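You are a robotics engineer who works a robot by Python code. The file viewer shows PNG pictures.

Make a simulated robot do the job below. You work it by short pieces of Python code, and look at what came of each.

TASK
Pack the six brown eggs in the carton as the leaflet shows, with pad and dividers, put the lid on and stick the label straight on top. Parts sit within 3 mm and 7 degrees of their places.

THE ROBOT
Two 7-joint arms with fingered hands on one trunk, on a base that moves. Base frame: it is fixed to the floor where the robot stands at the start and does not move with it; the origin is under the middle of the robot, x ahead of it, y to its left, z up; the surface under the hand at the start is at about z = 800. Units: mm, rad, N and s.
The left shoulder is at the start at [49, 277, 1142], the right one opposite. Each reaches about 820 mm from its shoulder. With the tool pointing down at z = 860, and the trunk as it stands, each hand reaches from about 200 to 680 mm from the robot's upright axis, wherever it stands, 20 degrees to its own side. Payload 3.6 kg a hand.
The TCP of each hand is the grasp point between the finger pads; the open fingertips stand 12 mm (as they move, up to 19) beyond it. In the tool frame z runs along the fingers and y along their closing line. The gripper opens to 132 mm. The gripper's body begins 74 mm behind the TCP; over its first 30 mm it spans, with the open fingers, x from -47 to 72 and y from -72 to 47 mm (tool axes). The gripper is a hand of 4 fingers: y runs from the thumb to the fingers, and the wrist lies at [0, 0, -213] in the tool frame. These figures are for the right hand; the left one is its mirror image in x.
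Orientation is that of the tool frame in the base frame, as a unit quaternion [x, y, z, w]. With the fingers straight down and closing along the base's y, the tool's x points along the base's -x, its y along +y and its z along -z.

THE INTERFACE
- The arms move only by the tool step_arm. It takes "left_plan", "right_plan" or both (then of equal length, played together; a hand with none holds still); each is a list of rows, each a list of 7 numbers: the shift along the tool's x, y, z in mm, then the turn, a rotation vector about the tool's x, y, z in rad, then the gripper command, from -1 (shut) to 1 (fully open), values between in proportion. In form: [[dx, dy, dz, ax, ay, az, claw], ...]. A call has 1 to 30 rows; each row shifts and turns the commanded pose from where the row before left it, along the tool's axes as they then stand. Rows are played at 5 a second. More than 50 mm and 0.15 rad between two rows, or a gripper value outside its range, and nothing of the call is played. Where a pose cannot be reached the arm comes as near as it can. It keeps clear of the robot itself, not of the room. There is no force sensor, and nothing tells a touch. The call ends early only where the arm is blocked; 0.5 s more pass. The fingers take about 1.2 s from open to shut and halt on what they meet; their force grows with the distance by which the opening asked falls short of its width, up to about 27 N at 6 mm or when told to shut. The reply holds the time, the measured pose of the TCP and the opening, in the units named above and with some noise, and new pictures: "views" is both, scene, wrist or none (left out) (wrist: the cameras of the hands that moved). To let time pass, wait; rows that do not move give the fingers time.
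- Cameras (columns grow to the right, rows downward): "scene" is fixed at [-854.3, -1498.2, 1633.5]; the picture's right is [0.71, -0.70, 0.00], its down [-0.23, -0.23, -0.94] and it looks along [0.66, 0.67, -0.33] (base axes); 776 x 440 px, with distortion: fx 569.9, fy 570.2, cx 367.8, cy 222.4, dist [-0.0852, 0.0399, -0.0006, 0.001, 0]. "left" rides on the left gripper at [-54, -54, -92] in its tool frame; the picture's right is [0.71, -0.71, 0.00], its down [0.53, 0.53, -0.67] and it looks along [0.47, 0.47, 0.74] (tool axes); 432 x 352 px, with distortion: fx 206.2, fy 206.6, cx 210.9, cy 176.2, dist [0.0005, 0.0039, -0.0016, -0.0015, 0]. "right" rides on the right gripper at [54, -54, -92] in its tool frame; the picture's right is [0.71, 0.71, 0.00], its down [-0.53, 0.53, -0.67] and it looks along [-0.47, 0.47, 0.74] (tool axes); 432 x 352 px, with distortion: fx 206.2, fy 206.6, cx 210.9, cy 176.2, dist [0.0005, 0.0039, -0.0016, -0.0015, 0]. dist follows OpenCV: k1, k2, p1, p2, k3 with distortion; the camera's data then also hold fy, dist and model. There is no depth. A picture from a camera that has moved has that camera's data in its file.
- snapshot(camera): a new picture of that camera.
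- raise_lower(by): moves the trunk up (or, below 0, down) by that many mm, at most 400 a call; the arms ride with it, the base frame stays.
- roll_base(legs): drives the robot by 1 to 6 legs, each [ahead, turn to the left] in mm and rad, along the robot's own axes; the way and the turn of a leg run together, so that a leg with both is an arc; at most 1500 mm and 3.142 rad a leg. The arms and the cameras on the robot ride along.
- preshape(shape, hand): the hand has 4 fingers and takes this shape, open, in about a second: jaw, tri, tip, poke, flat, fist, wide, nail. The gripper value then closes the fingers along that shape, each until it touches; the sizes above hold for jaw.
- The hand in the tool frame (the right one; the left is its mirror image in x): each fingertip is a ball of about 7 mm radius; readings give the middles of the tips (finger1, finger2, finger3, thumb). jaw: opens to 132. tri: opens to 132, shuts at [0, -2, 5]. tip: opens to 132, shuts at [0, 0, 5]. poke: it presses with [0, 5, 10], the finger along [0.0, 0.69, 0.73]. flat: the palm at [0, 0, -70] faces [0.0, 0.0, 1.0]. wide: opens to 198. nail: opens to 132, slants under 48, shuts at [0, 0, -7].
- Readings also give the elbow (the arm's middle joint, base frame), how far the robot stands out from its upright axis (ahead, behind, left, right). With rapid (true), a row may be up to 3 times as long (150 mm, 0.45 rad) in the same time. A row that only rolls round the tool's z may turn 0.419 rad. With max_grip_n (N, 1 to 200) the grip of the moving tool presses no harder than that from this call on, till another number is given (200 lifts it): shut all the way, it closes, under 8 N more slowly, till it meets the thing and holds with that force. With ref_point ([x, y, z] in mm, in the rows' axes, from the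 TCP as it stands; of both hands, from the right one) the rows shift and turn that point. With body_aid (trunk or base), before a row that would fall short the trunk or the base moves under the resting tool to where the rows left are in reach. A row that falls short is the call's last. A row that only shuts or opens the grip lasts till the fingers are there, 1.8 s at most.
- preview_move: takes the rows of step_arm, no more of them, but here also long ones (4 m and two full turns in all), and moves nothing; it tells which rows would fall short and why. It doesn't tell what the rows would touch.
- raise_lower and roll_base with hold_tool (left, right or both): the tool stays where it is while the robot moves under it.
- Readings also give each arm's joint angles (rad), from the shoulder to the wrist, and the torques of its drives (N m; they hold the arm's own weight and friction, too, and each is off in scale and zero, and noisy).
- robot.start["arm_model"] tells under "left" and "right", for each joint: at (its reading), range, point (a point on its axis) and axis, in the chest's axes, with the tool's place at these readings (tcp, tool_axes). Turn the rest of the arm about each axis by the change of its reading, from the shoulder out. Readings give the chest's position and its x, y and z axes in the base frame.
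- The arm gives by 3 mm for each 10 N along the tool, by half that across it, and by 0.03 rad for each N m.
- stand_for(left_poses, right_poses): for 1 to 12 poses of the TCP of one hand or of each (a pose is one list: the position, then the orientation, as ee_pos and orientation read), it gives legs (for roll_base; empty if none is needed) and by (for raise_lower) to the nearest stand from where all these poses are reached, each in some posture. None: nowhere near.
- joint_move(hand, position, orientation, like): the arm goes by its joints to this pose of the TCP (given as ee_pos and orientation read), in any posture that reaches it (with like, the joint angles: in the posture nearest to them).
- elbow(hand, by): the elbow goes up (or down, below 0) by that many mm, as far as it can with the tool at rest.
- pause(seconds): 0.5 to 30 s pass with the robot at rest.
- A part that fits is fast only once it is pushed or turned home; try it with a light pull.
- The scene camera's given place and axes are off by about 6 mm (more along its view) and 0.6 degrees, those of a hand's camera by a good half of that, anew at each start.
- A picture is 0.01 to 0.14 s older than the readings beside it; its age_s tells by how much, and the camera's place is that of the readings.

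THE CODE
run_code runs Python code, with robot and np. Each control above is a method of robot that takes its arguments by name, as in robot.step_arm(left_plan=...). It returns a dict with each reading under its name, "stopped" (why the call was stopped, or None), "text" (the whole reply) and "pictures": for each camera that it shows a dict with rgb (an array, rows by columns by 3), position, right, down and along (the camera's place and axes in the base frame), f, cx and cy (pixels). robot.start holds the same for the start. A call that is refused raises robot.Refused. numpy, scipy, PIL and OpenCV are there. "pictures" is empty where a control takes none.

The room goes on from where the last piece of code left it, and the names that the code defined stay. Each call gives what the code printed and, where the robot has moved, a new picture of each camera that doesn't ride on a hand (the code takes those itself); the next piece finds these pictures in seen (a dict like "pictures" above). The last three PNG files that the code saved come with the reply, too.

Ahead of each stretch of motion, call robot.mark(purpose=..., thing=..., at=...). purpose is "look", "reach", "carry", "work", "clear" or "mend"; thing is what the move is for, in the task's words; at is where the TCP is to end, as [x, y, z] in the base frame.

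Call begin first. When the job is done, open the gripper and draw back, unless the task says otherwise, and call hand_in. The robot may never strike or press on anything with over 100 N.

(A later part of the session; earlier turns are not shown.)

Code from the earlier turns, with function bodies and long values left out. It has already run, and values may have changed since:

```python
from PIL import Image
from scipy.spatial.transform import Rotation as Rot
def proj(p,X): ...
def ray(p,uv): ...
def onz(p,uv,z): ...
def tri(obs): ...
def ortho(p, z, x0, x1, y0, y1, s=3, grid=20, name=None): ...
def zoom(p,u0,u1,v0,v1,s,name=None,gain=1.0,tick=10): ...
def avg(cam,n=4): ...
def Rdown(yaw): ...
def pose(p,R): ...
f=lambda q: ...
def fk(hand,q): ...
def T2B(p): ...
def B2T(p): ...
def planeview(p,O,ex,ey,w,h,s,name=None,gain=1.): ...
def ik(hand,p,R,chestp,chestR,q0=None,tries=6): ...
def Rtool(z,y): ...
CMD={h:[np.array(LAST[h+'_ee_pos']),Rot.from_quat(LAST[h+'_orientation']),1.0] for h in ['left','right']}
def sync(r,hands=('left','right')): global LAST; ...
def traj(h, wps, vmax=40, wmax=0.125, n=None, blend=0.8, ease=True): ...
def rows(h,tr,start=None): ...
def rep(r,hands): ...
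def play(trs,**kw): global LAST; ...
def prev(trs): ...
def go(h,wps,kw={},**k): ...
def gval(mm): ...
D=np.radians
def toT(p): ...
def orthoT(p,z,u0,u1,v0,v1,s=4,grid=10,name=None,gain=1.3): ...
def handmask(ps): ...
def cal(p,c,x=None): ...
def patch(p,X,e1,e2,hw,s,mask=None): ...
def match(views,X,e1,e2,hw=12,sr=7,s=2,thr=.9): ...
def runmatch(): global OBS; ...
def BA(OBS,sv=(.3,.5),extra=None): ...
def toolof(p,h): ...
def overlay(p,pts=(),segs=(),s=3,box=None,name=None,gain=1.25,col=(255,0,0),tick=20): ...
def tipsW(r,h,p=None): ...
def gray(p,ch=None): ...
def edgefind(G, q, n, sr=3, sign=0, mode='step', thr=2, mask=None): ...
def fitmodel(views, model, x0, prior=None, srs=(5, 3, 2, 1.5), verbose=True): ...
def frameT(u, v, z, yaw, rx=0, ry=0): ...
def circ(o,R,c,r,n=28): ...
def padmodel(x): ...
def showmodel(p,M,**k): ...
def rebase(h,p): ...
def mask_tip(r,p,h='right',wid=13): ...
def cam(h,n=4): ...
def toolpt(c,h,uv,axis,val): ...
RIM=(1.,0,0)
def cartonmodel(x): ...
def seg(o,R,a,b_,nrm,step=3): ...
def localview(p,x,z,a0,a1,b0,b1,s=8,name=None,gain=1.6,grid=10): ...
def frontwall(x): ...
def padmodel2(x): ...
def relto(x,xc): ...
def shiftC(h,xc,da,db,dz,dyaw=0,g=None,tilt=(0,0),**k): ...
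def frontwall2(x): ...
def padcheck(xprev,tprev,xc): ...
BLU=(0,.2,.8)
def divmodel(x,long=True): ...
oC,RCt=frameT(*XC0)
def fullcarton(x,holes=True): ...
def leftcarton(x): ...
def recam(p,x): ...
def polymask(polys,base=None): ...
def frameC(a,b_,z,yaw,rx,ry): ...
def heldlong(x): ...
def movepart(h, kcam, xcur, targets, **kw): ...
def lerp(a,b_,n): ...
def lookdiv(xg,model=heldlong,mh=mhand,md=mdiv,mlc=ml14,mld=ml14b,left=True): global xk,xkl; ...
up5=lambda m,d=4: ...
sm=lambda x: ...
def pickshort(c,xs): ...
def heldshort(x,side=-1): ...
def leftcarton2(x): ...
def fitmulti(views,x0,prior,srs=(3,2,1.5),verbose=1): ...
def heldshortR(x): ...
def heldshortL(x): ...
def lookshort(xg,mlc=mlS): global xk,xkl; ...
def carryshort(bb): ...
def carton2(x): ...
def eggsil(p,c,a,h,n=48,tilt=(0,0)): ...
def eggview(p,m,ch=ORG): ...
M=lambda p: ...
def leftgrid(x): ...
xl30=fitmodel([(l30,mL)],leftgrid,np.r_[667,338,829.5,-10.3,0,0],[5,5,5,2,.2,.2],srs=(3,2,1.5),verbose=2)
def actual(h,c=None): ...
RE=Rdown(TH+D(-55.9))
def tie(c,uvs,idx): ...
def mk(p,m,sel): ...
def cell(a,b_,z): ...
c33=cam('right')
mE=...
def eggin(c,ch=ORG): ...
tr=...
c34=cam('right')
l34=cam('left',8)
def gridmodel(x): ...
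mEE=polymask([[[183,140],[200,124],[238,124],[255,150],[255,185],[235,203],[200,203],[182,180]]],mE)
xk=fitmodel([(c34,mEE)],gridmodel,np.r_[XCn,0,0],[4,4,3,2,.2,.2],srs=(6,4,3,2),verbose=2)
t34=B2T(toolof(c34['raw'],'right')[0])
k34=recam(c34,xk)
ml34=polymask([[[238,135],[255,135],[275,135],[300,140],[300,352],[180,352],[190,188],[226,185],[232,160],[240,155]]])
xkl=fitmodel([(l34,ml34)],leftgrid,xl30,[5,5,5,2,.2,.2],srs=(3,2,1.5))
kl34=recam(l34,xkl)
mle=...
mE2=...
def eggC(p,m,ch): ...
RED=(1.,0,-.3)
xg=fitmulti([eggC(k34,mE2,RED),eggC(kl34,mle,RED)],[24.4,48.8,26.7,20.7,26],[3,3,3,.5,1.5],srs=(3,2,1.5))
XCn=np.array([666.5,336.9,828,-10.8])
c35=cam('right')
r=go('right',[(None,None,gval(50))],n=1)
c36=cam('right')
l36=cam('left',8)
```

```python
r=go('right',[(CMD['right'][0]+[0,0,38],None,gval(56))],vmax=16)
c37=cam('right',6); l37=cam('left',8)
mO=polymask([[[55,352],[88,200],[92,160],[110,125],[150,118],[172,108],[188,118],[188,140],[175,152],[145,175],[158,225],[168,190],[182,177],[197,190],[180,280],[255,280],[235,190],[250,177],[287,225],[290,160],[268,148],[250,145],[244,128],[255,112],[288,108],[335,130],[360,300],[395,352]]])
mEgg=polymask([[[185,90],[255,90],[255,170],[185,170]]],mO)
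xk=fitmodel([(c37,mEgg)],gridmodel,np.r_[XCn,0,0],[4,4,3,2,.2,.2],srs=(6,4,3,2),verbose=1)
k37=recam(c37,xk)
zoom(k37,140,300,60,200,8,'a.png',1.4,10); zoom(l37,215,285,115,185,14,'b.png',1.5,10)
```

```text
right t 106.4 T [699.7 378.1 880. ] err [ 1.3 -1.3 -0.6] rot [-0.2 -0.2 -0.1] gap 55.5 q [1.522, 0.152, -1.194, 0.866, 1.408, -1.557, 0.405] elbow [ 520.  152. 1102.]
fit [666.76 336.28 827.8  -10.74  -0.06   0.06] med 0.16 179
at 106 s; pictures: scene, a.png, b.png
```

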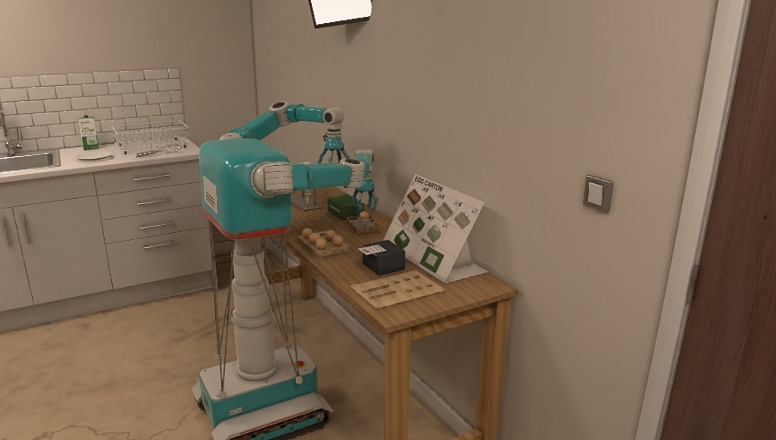

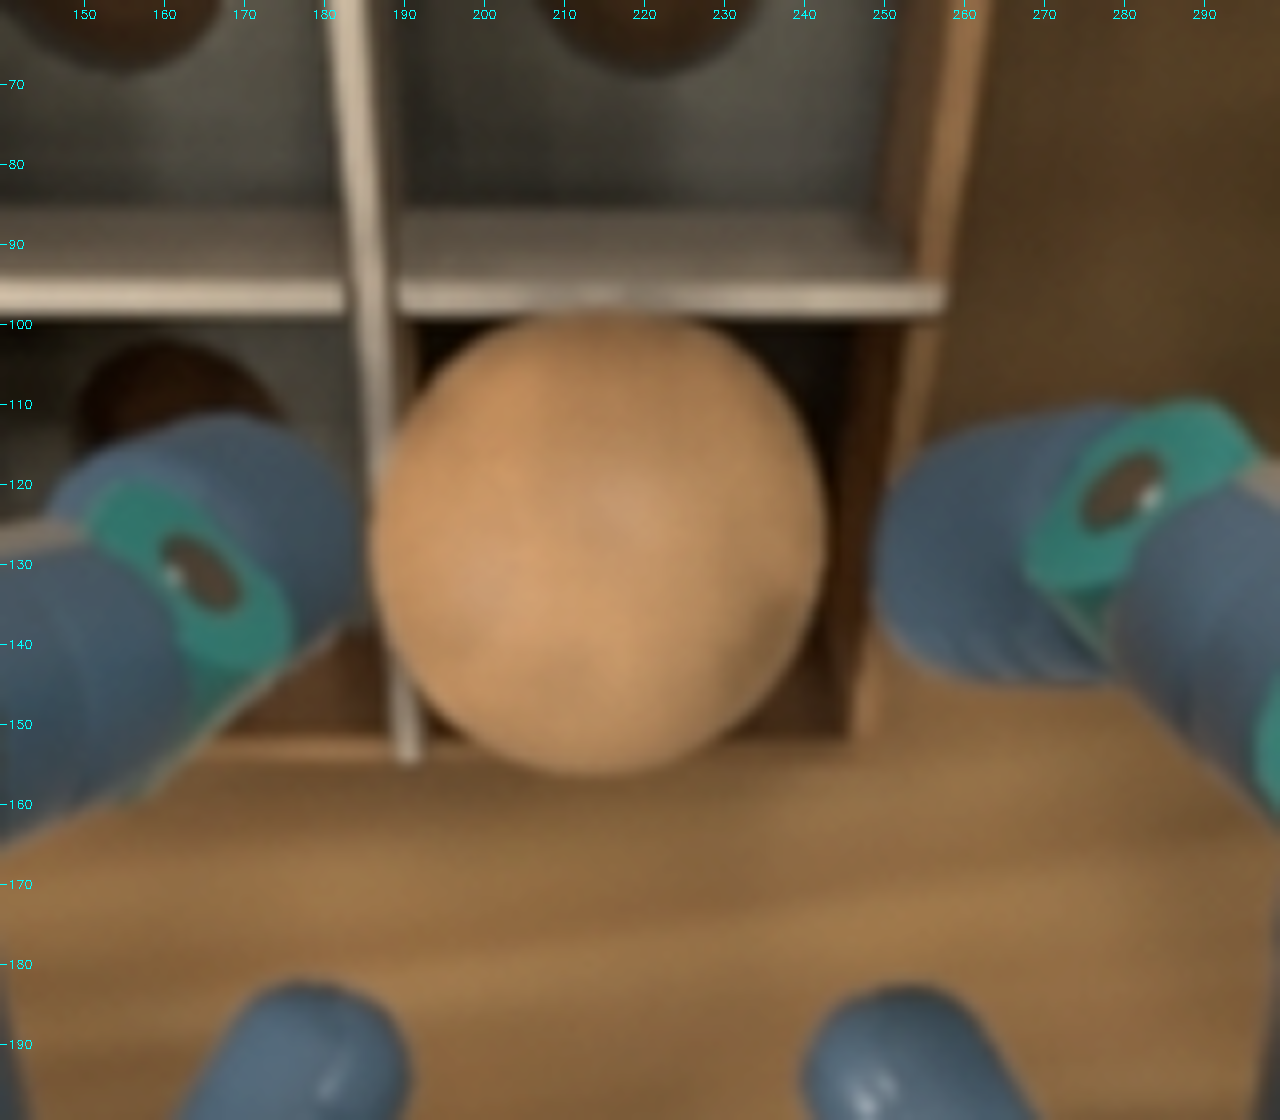

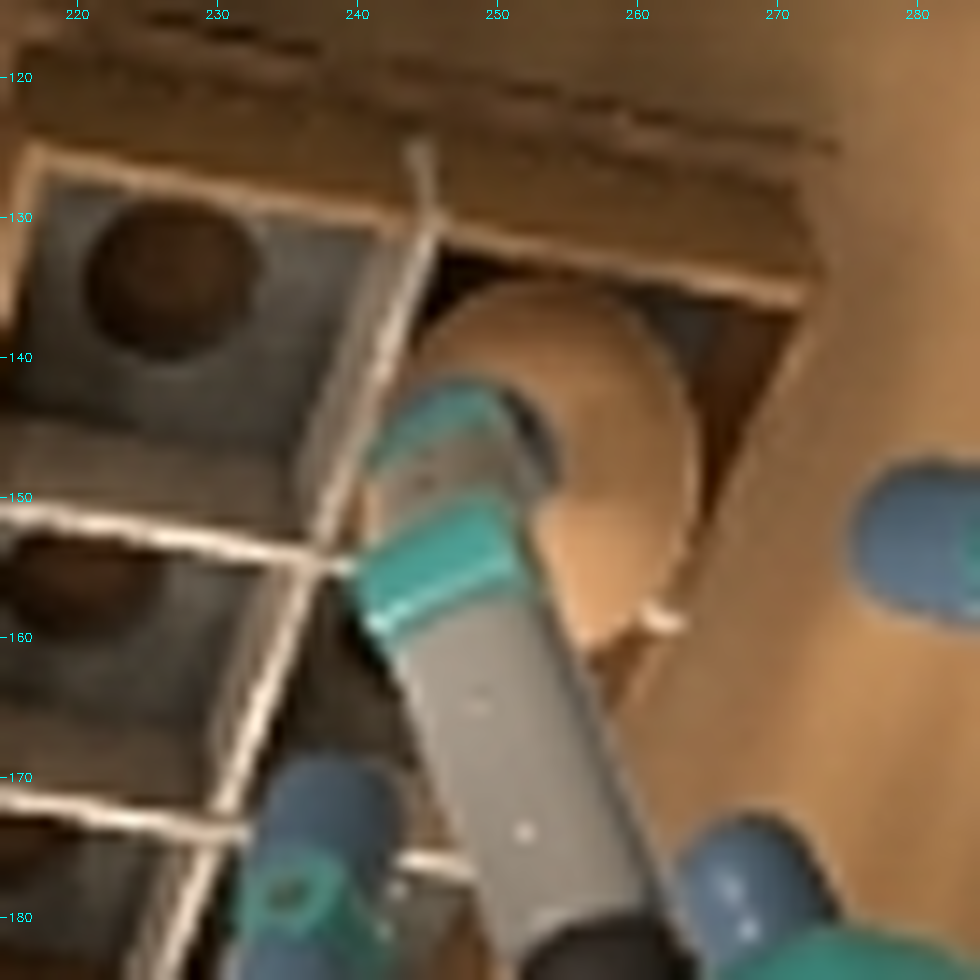

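```python
ml37=polymask([[[238,132],[268,132],[300,145],[300,352],[180,352],[190,188],[226,180],[232,165],[240,160]]])
xkl=fitmodel([(l37,ml37)],leftgrid,xl30,[5,5,5,2,.2,.2],srs=(3,2,1.5)); kl37=recam(l37,xkl)
mle=polymask([[[238,140],[253,140],[255,152],[258,165],[230,200]],[[258,155],[266,155],[266,162],[258,162]]])
mre=polymask([[[180,90],[250,90],[250,100.5],[180,100.5]],[[180,100],[190,100],[190,150],[180,150]]])
def eggT(p,m,ch): return (p,m,lambda x:[(*eggsil(p,oC+RCt.apply(x[:3]),x[3],x[4],64,(x[5],x[6])),-1,'step',ch)])
xg=fitmulti([eggT(k37,mre,RED),eggT(kl37,mle,RED)],[22.5,46,3,21,25.5,0,0],[3,3,3,.7,1.5,10,10],srs=(3,2,1.5))
showmodel(k37,eggT(k37,None,RED)[2](xg),box=(170,260,85,170),s=10,name='a.png',gain=1.4)
showmodel(kl37,eggT(kl37,None,RED)[2](xg),box=(230,280,125,175),s=14,name='b.png',gain=1.4)
S37=avg('scene',12); zoom(S37,290,385,195,260,14,'c.png',1.5)
```

```text
fit [666.23 336.05 827.97 -10.84  -0.08   0.21] med 0.08 79
fit [ 21.44  44.36   3.4   21.15  27.13   6.64 -13.37] sd [0.21 0.06 0.38 0.08 0.83 1.83 2.16] [(43, 0.0), (25, 0.0)]
at 106 s; pictures: a.png, b.png, c.png
```

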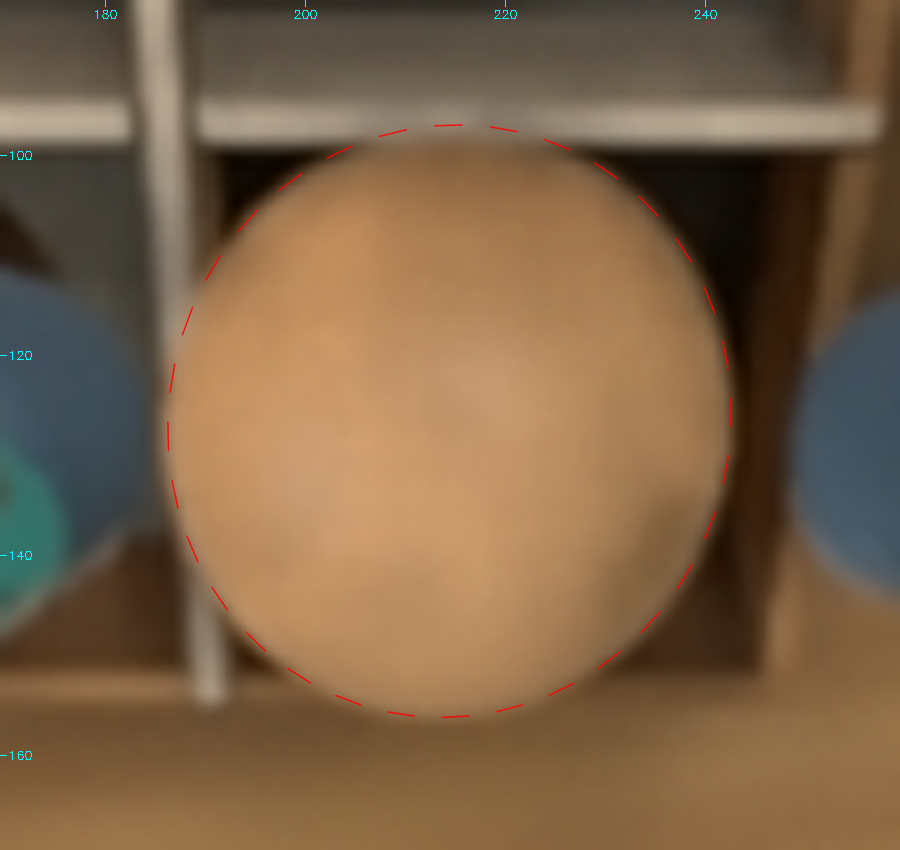

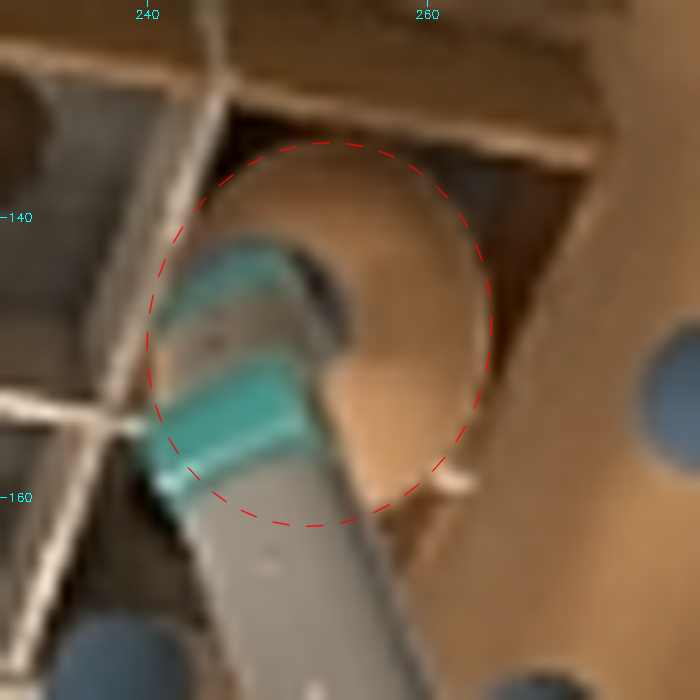

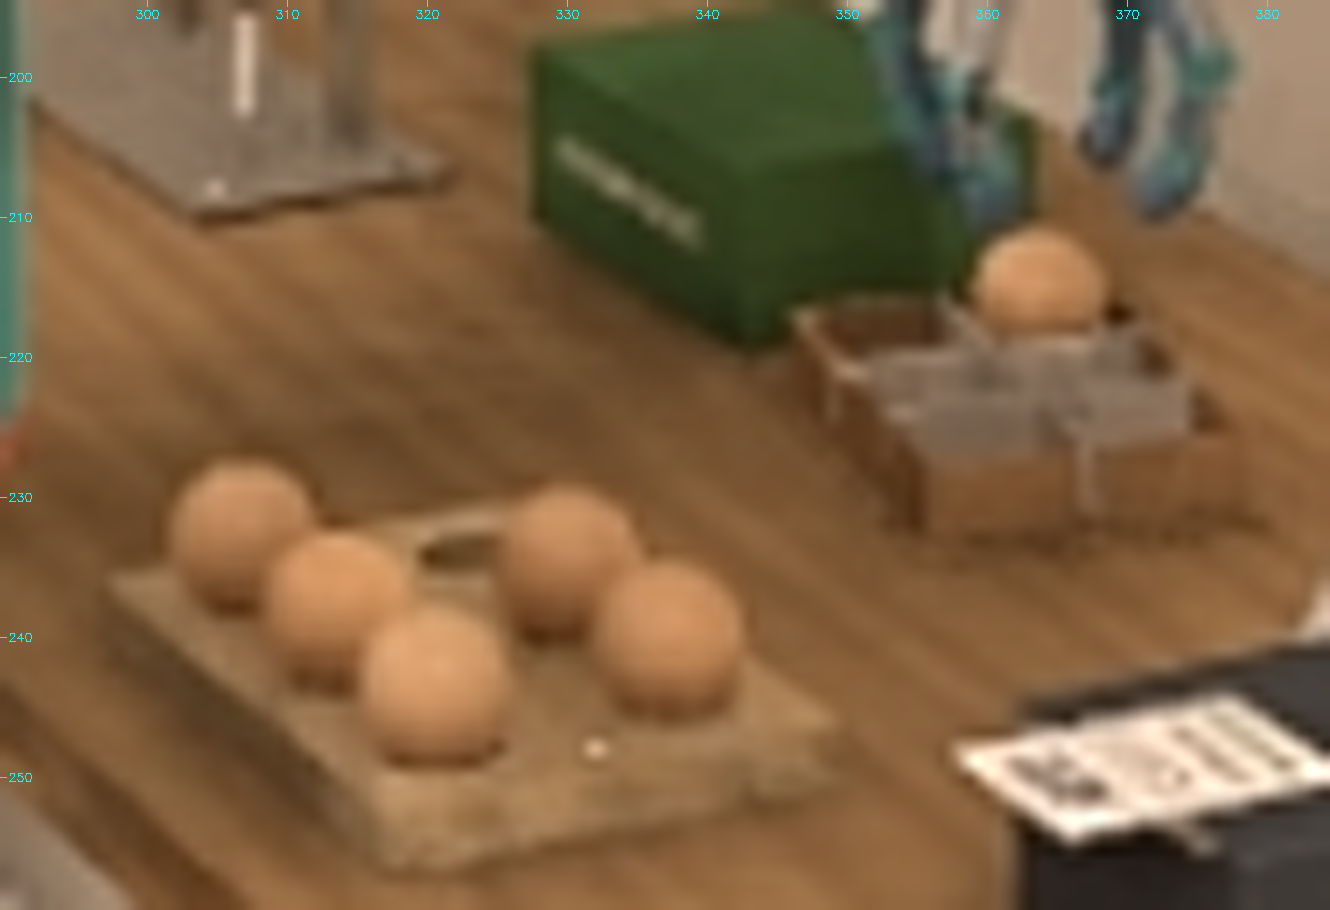

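```python
_t=np.linspace(0.02,np.pi-.02,70); _p=np.arange(96)*2*np.pi/96
_T,_P=np.meshgrid(_t,_p,indexing='ij')
def eggpts(a,h,k):
    z=np.cos(_T); rr=a*np.sin(_T)*(1+k*z)
    return np.stack([rr*np.cos(_P),rr*np.sin(_P),h*z],-1).reshape(-1,3)
def eggsil2(p,c,R,a,h,k,n=64):
    Pn=c+R.apply(eggpts(a,h,k)); w=c-p['position']; w/=np.linalg.norm(w)
    e1=np.cross(w,[1,.2,0]);e1/=np.linalg.norm(e1);e2=np.cross(w,e1)
    d=Pn-p['position']; q=np.c_[d@e1,d@e2]/(d@w)[:,None]
    t=np.arange(n)*2*np.pi/n; N=np.c_[np.cos(t),np.sin(t)]
    S=q@N.T; W=np.exp((S-S.max(0))/ (a/np.linalg.norm(c-p['position'])*.002)); W/=W.sum(0)
    Pm=W.T@Pn; N3=N[:,:1]*e1+N[:,1:]*e2
    dm=Pm-p['position']; Pm=Pm+N3*((S.max(0)-np.sum(np.c_[dm@e1,dm@e2]/(dm@w)[:,None]*N,1))*(dm@w))[:,None]
    return Pm,-N[:,1:]*e1+N[:,:1]*e2,N3
def ev(p,m,ch,f):
    def mod(x):
        pos,tl,sh=f(x); return [(*eggsil2(p,oC+RCt.apply(pos),RCt*Rot.from_rotvec([D(tl[0]),D(tl[1]),0]),*sh),-1,'step',ch)]
    return (p,m,mod)
def gridcam(c,m):
    x=fitmodel([(c,m)],gridmodel,np.r_[XCn,0,0],[4,4,3,2,.2,.2],srs=(6,4,3,2)); return recam(c,x),x
k35,x35=gridcam(c35,mEE); k36,x36=gridcam(c36,polymask([[[178,120],[252,120],[252,198],[178,198]]],mO))
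print(relto(np.r_[B2T(toolof(c35['raw'],'right')[0]),0],x35),relto(np.r_[B2T(toolof(c36['raw'],'right')[0]),0],x36))
kl36=recam(l36,fitmodel([(l36,polymask([[[234,126],[300,126],[300,352],[180,352],[190,178],[222,172],[230,153],[236,153]]]))],leftgrid,xl30,[5,5,5,2,.2,.2],srs=(3,2,1.5)))
mle36=polymask([[[234,126],[252,126],[252,145],[258,160],[275,155],[275,175],[225,175]]])
mle34=polymask([[[238,130],[256,130],[256,150],[262,172],[230,200]],[[267,140],[300,140],[300,157],[267,156]],[[255,169],[266,165],[275,172],[260,180]]])
mre36=polymask([[[170,110],[250,110],[250,126.5],[190,126.5],[190,142],[170,150]],[[241,120],[260,120],[260,150],[244,148]]])
fa=lambda x:(x[3:6],(0,0),x[:3]); fb=lambda x:(x[6:9],x[9:11],x[:3])
VV=[ev(k34,mE2,RED,fa),ev(kl34,mle34,RED,fa),ev(k37,mre,RED,fb),ev(kl37,mle,RED,fb),ev(k36,mre36,RED,fb),ev(kl36,mle36,RED,fb)]
xx=fitmulti(VV,[21,26,0,25.5,48.8,26,21.5,44.5,3.4,6,-10],[1,2,.15,2,2,2,3,3,3,15,15],srs=(3,2,1.5))
ims=[showmodel(v[0],v[2](xx),box=b_,s=s_,gain=1.4) for v,b_,s_ in zip(VV,[(170,270,112,212),(235,285,130,180),(165,265,80,180),(228,278,123,173),(165,265,110,210),(228,278,123,173)],[5,10]*3)]
Image.fromarray(np.vstack([np.hstack(ims[0::2]),np.hstack(ims[1::2])])).save('a.png')
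```

```text
fit [665.54 336.8  828.25 -10.52   0.58  -0.14] med 0.21 162
fit [665.16 337.15 827.6  -10.77   0.06  -0.11] med 0.16 139
[23.71260824 46.11367013 13.70769574 10.52320978] [23.85458293 45.79255693 14.77298621 10.77149105]
fit [666.19 335.94 827.96 -10.89  -0.01   0.18] med 0.07 52
fit [ 20.99  26.58   0.14  26.31  48.71  22.3   21.88  45.01   1.29  14.3  -11.04] sd [0.07 0.26 0.02 0.2  0.06 0.41 0.1  0.1  0.33 1.02 1.05] [(44, -0.0), (11, -0.1), (43, 0.1), (27, 0.1), (46, -0.0), (26, -0.1)]
at 106 s; pictures: a.png
```

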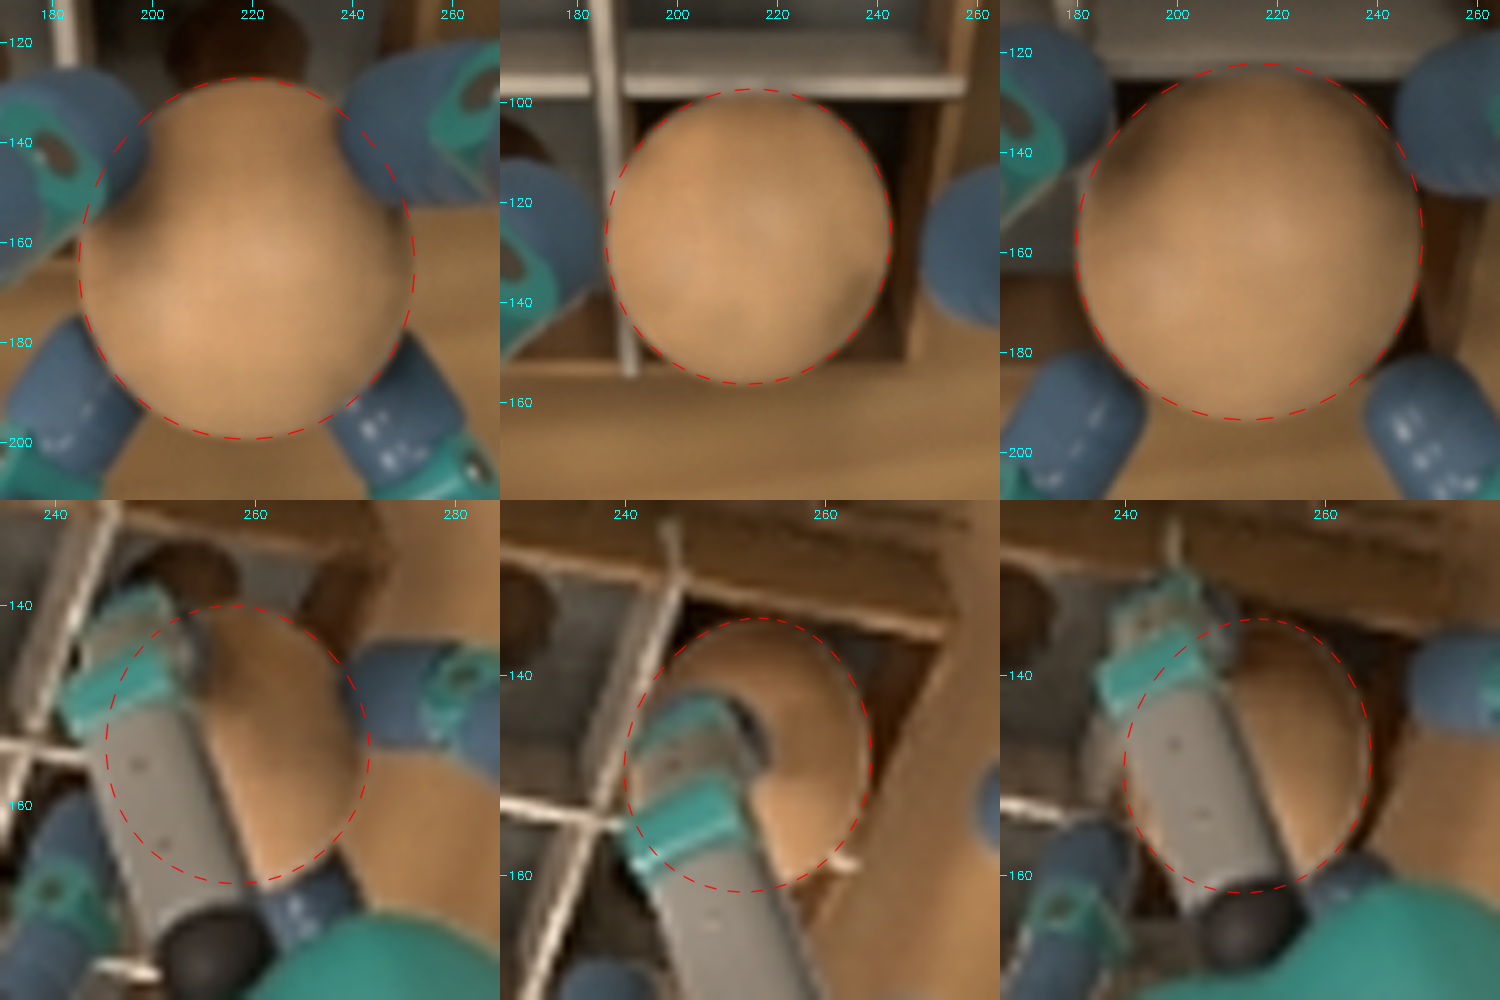

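```python
EGG=(21.,26.6,.14)
XCn=np.array([666.6,336.4,827.8,-10.8]); oN,RN=frameT(*XCn)
CMD['right'][0]=toolof(c37['raw'],'right')[0]+(oN-T2B(xk[:3]))
ax=np.array([13.5,-10.5,0]);ang=np.linalg.norm(ax);ax/=ang
Qg=Rot.from_rotvec(RN.apply(ax)*D(10)); Bc=np.array([21.2,44.1,5.1])
pg=oN+RN.apply(Bc)+Qg.apply([0,0,12.5])
robot.mark(purpose='mend',thing='egg 1 (set it upright)',at=[float(x) for x in pg])
tr=traj('right',[(pg+Qg.apply([0,0,18]),Qg*RE,gval(54),12),(pg,Qg*RE,gval(52),8)])
sock=oN+RN.apply([24.3,48.6,-12]); Qr=Rot.from_rotvec(RN.apply(ax)*D(-ang))
prev({'right':tr+[(sock+Qr.apply(pg-sock),Qr*Qg*RE,gval(52))]})
r=play({'right':tr},max_grip_n=3); print(r['right_fingertips'])
c38=cam('right'); l38=cam('left',8)
zoom(c38,110,330,60,250,5,'a.png',1.4,20); zoom(l38,185,295,105,215,10,'b.png',1.5,10)
```

```text
7 every row is in reach
right fingertips at the last pose, as now bent (base frame): [[768.0, 203.0, 840.0], [811.0, 181.0, 836.0], [789.0, 139.0, 841.0], [745.0, 160.0, 845.0]]
right t 107.9 T [694.4 374.5 846.3] err [0.3 0.2 1.1] rot [-0.1 -0.1 -0. ] gap 52.5 q [1.405, 0.281, -1.237, 1.166, 1.297, -1.365, 0.56] elbow [ 523.  101. 1080.]
[[33.1, -0.2, 5.1], [-0.2, 33.1, 5.1], [-33.4, 0.4, 5.1], [0.0, -32.2, 5.5]]
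at 108 s; pictures: scene, a.png, b.png
```

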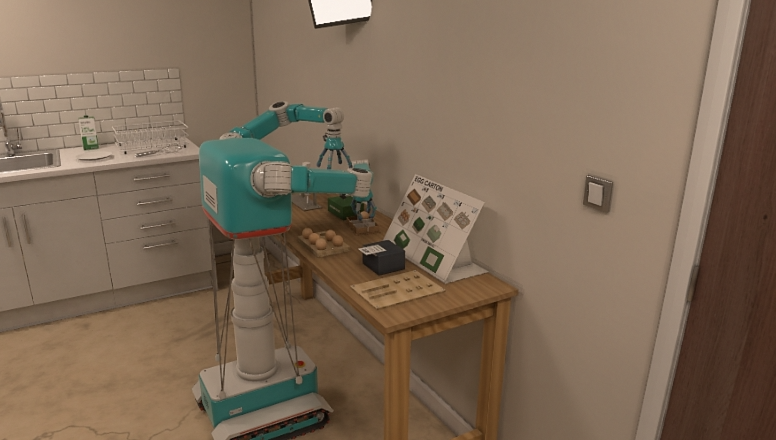

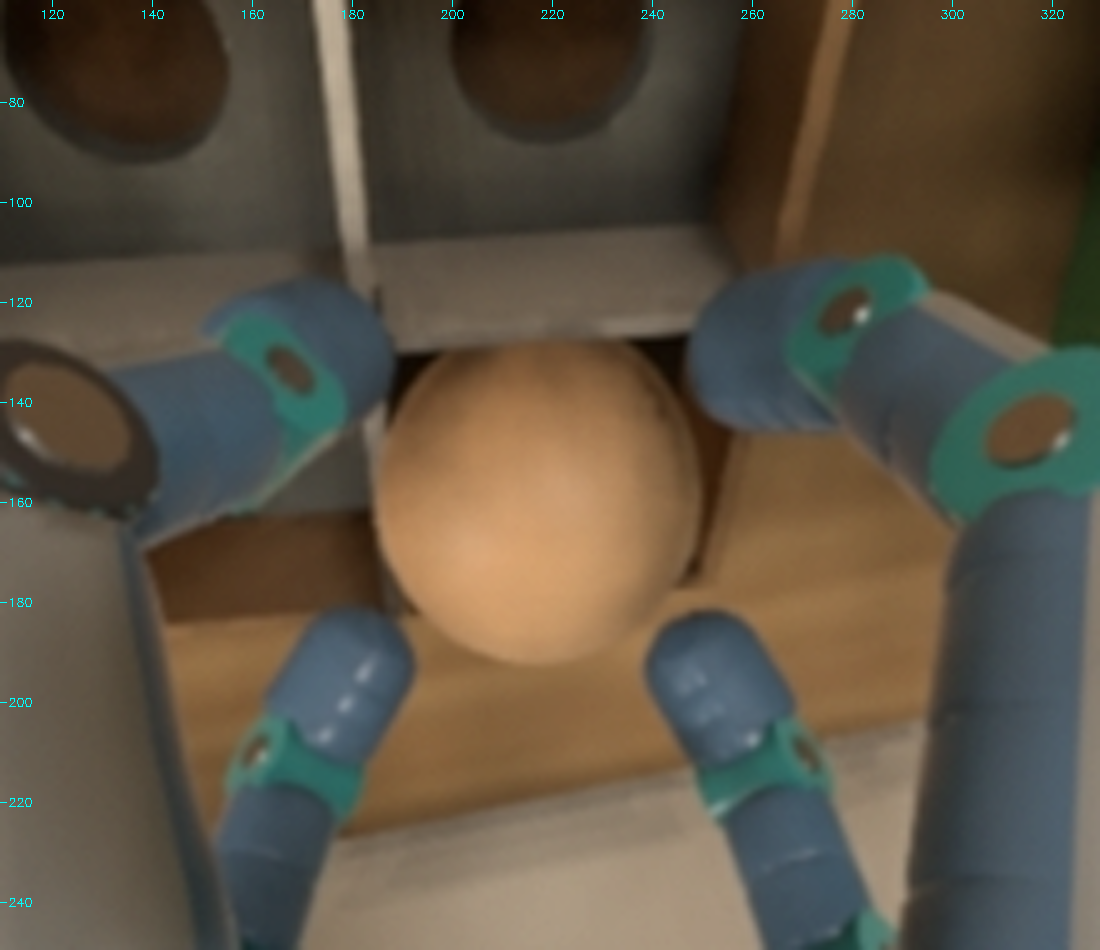

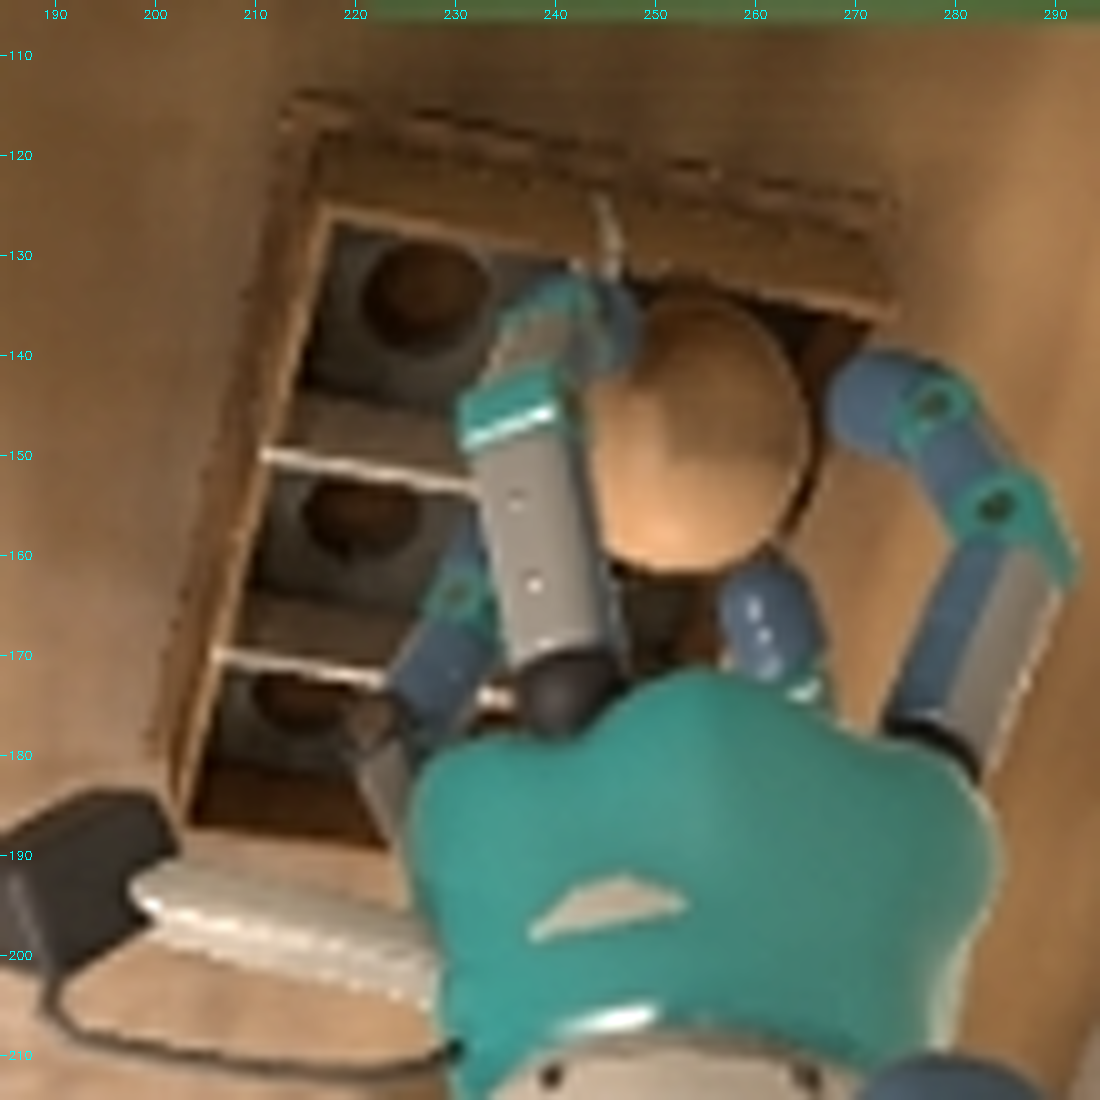

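```python
def gridcam(c,m,x0=None):
    x=fitmodel([(c,m)],gridmodel,np.r_[XCn,0,0],[4,4,3,2,.2,.2],srs=(6,4,3,2)); return recam(c,x),x
def leftcam(l,m):
    x=fitmodel([(l,m)],leftgrid,np.r_[XCn[0]-.3,XCn[1]-.3,828.3,XCn[3],0,.2],[5,5,5,2,.2,.2],srs=(3,2,1.5)); return recam(l,x)
mOE=polymask([[[178,120],[254,120],[254,198],[178,198]]],mO)
k38,x38=gridcam(c38,mOE)
kl38=leftcam(l38,polymask([[[228,128],[268,134],[300,136],[300,352],[170,352],[180,182],[218,172],[228,150]]]))
mle38=polymask([[[228,126],[249,130],[249,143],[245,146],[246,160],[240,175],[225,175]],[[258,158],[268,156],[268,175],[256,175]]])
mre38=polymask([[[170,110],[250,110],[250,129],[190,131],[190,150],[170,150]]])
VV2=VV+[ev(k38,mre38,RED,fb),ev(kl38,mle38,RED,fb)]
xx=fitmulti(VV2,xx,[1,2,.15,2,2,2,3,3,3,15,15],srs=(2,1.5))
r=go('right',[(None,None,-1.)],n=1); print(r['right_fingertips'])
c39=cam('right'); l39=cam('left',8)
Image.fromarray(np.hstack([zoom(c,130,310,70,240,4,None,1.4,20) for c in (c38,c39)])).save('a.png')
Image.fromarray(np.hstack([zoom(c,220,290,115,185,10,None,1.4,20) for c in (l38,l39)])).save('b.png')
```

```text
fit [666.44 337.79 826.74 -10.55  -0.07  -0.1 ] med 0.2 127
fit [666.34 335.9  827.68 -10.92   0.02   0.19] med 0.07 47
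fit [ 20.96  26.72   0.15  26.41  48.71  21.99  22.03  45.05   1.15  14.85 -11.68] sd [0.06 0.23 0.01 0.2  0.06 0.37 0.09 0.08 0.28 0.93 0.89] [(44, -0.0), (11, -0.1), (43, 0.0), (27, 0.1), (47, 0.0), (26, -0.1), (40, -0.1), (36, -0.2)]
right t 109.5 T [694.  375.8 845.5] err [-0.1  1.5  0.3] rot [-0.2 -0.1  0. ] gap 37.9 q [1.403, 0.281, -1.237, 1.168, 1.295, -1.363, 0.562] elbow [ 520.  102. 1077.]
[[25.3, -0.3, 5.6], [1.0, 23.9, 5.0], [-23.5, -0.5, 5.4], [-0.3, -24.5, 4.8]]
at 109 s; pictures: scene, a.png, b.png
```

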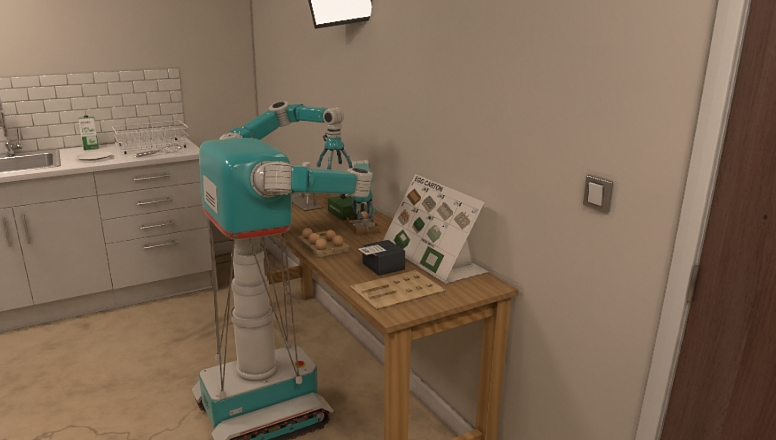

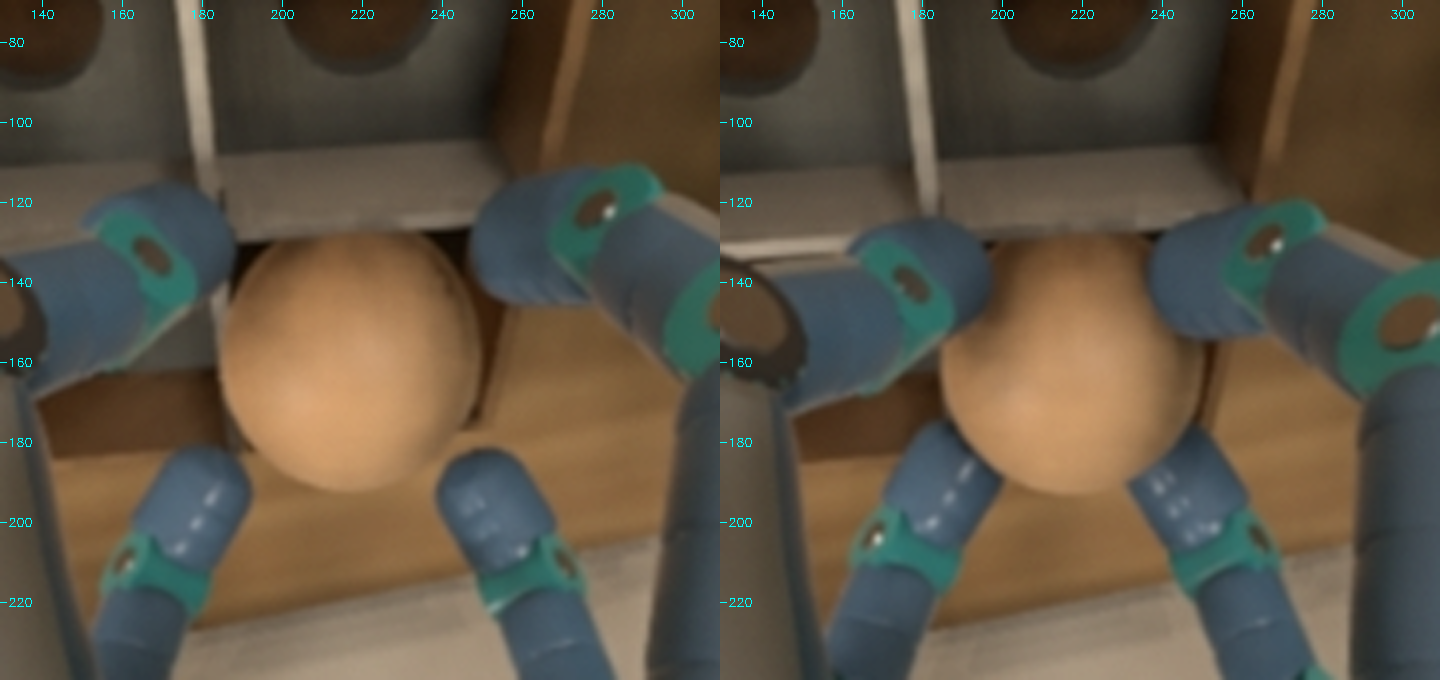

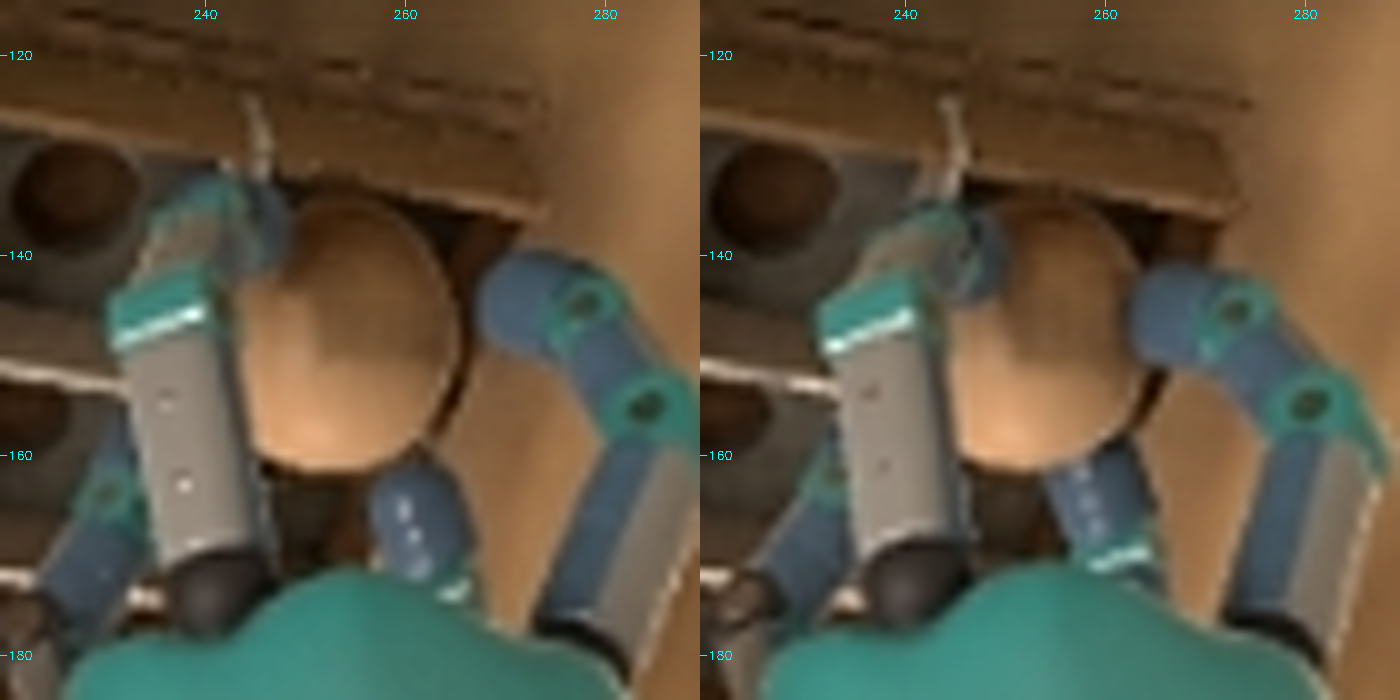

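```python
mid=oN+RN.apply(xx[6:9]); p0,Q0,_=CMD['right']; rv=RN.apply([xx[9],xx[10],0])*.97
tgt=oN+RN.apply([24.3,48.5,3.6]); tr=[]
for f_ in [.08,.25,.5,.75,.92,1.]:
    Q=Rot.from_rotvec(-D(rv)*f_); m_=mid+(tgt-mid)*f_+np.array([0,0,1.2*np.sin(np.pi*f_**.6)])
    tr.append((m_+Q.apply(p0-mid),Q*Q0,-1.))
prev({'right':tr})
r=play({'right':tr}); print(r['right_fingertips'])
c40=cam('right'); l40=cam('left',8)
zoom(c40,0,432,0,352,3,'a.png',1.4,20); zoom(l40,185,295,105,215,10,'b.png',1.5,10)
```

```text
6 every row is in reach
right fingertips at the last pose, as now bent (base frame): [[771.0, 195.0, 842.0], [801.0, 179.0, 839.0], [786.0, 149.0, 843.0], [755.0, 164.0, 846.0]]
right t 111.0 T [700.3 382.6 849.1] err [-0.7  1.8  1.2] rot [ 1.5 -1.6  0.1] gap 38.8 q [1.552, -0.056, -1.223, 0.447, 1.438, -1.573, 0.199] elbow [ 494.  212. 1097.]
[[25.3, -0.3, 5.6], [1.0, 23.9, 5.0], [-23.5, -0.5, 5.4], [0.6, -26.4, 4.5]]
at 111 s; pictures: scene, a.png, b.png
```

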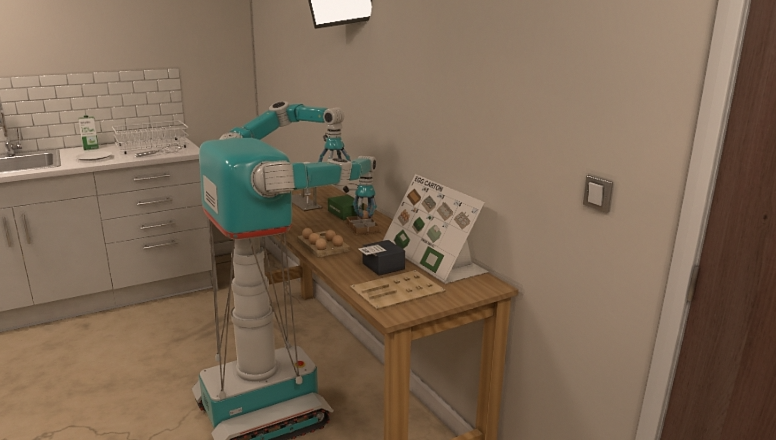

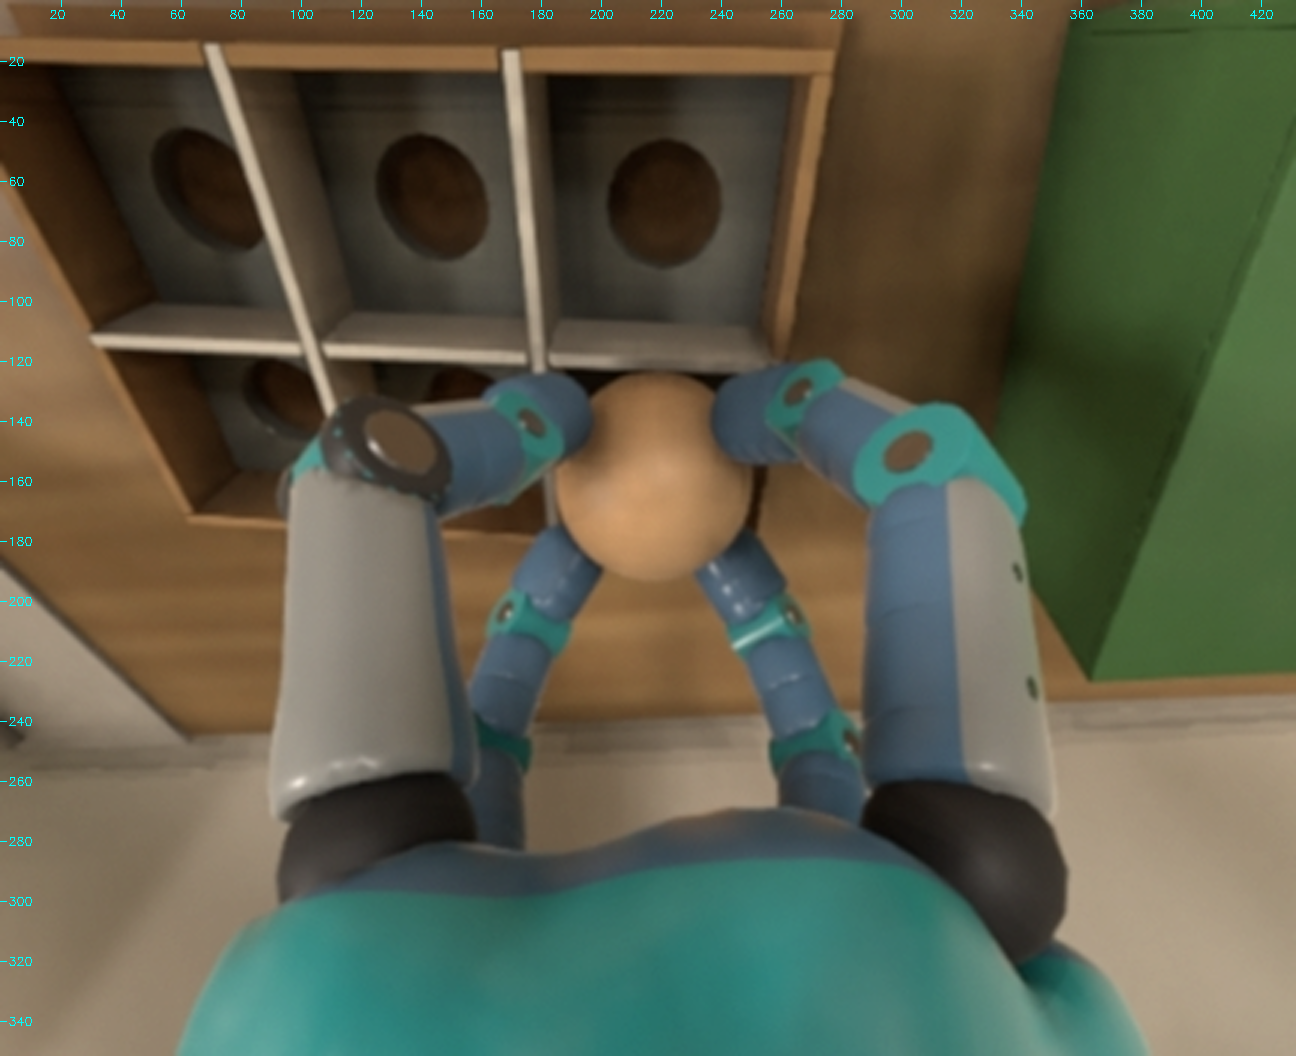

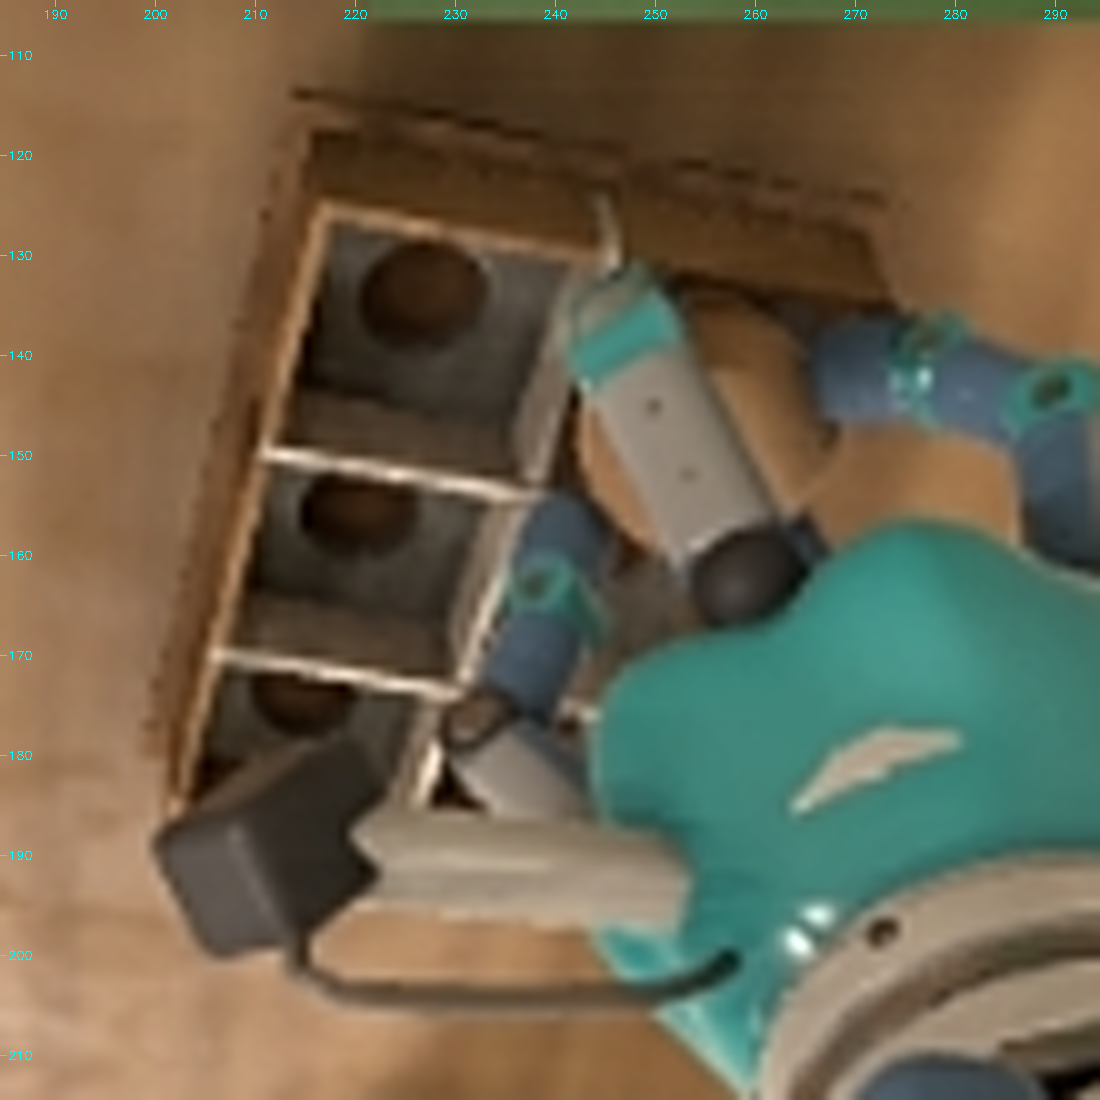

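```python
EGG=tuple(xx[:3])
k40,x40=gridcam(c40,polymask([[[178,118],[254,118],[254,198],[178,198]]],mE))
kl40=leftcam(l40,polymask([[[238,128],[268,132],[300,132],[300,352],[170,352],[195,182],[225,172],[234,152],[240,150]]]))
mle40=polymask([[[238,126],[254,130],[254,140],[264,156],[275,156],[275,175],[240,175],[250,160],[244,147]],[[263,130],[290,130],[290,149],[265,149]]])
mre40=polymask([[[55,352],[95,200],[98,160],[122,130],[165,126],[182,118],[198,126],[199,143],[190,156],[183,160],[155,178],[158,225],[185,280],[250,280],[285,225],[283,165],[262,156],[243,155],[235,140],[240,120],[278,115],[330,135],[360,300],[395,352]]])
fe=lambda x:(x[:3],x[3:5],EGG)
V4=[ev(k40,mre40,RED,fe),ev(kl40,mle40,RED,fe)]
x4e=fitmulti(V4,[24.3,48.5,4,2,-2],[3,3,3,3,3],srs=(3,2,1.5))
Image.fromarray(np.hstack([showmodel(v[0],v[2](x4e),box=b_,s=s_,gain=1.4) for v,b_,s_ in zip(V4,[(170,270,110,210),(230,280,123,173)],[7,14])])).save('a.png')
```

```text
fit [666.03 336.37 827.76 -10.65   0.13  -0.14] med 0.19 172
fit [665.92 335.11 827.22 -10.97   0.05   0.19] med 0.04 63
fit [23.31 48.81  2.88 -1.4  -1.04] sd [0.12 0.14 0.18 1.45 1.09] [(43, -0.0), (21, 0.1)]
at 111 s; pictures: a.png
```

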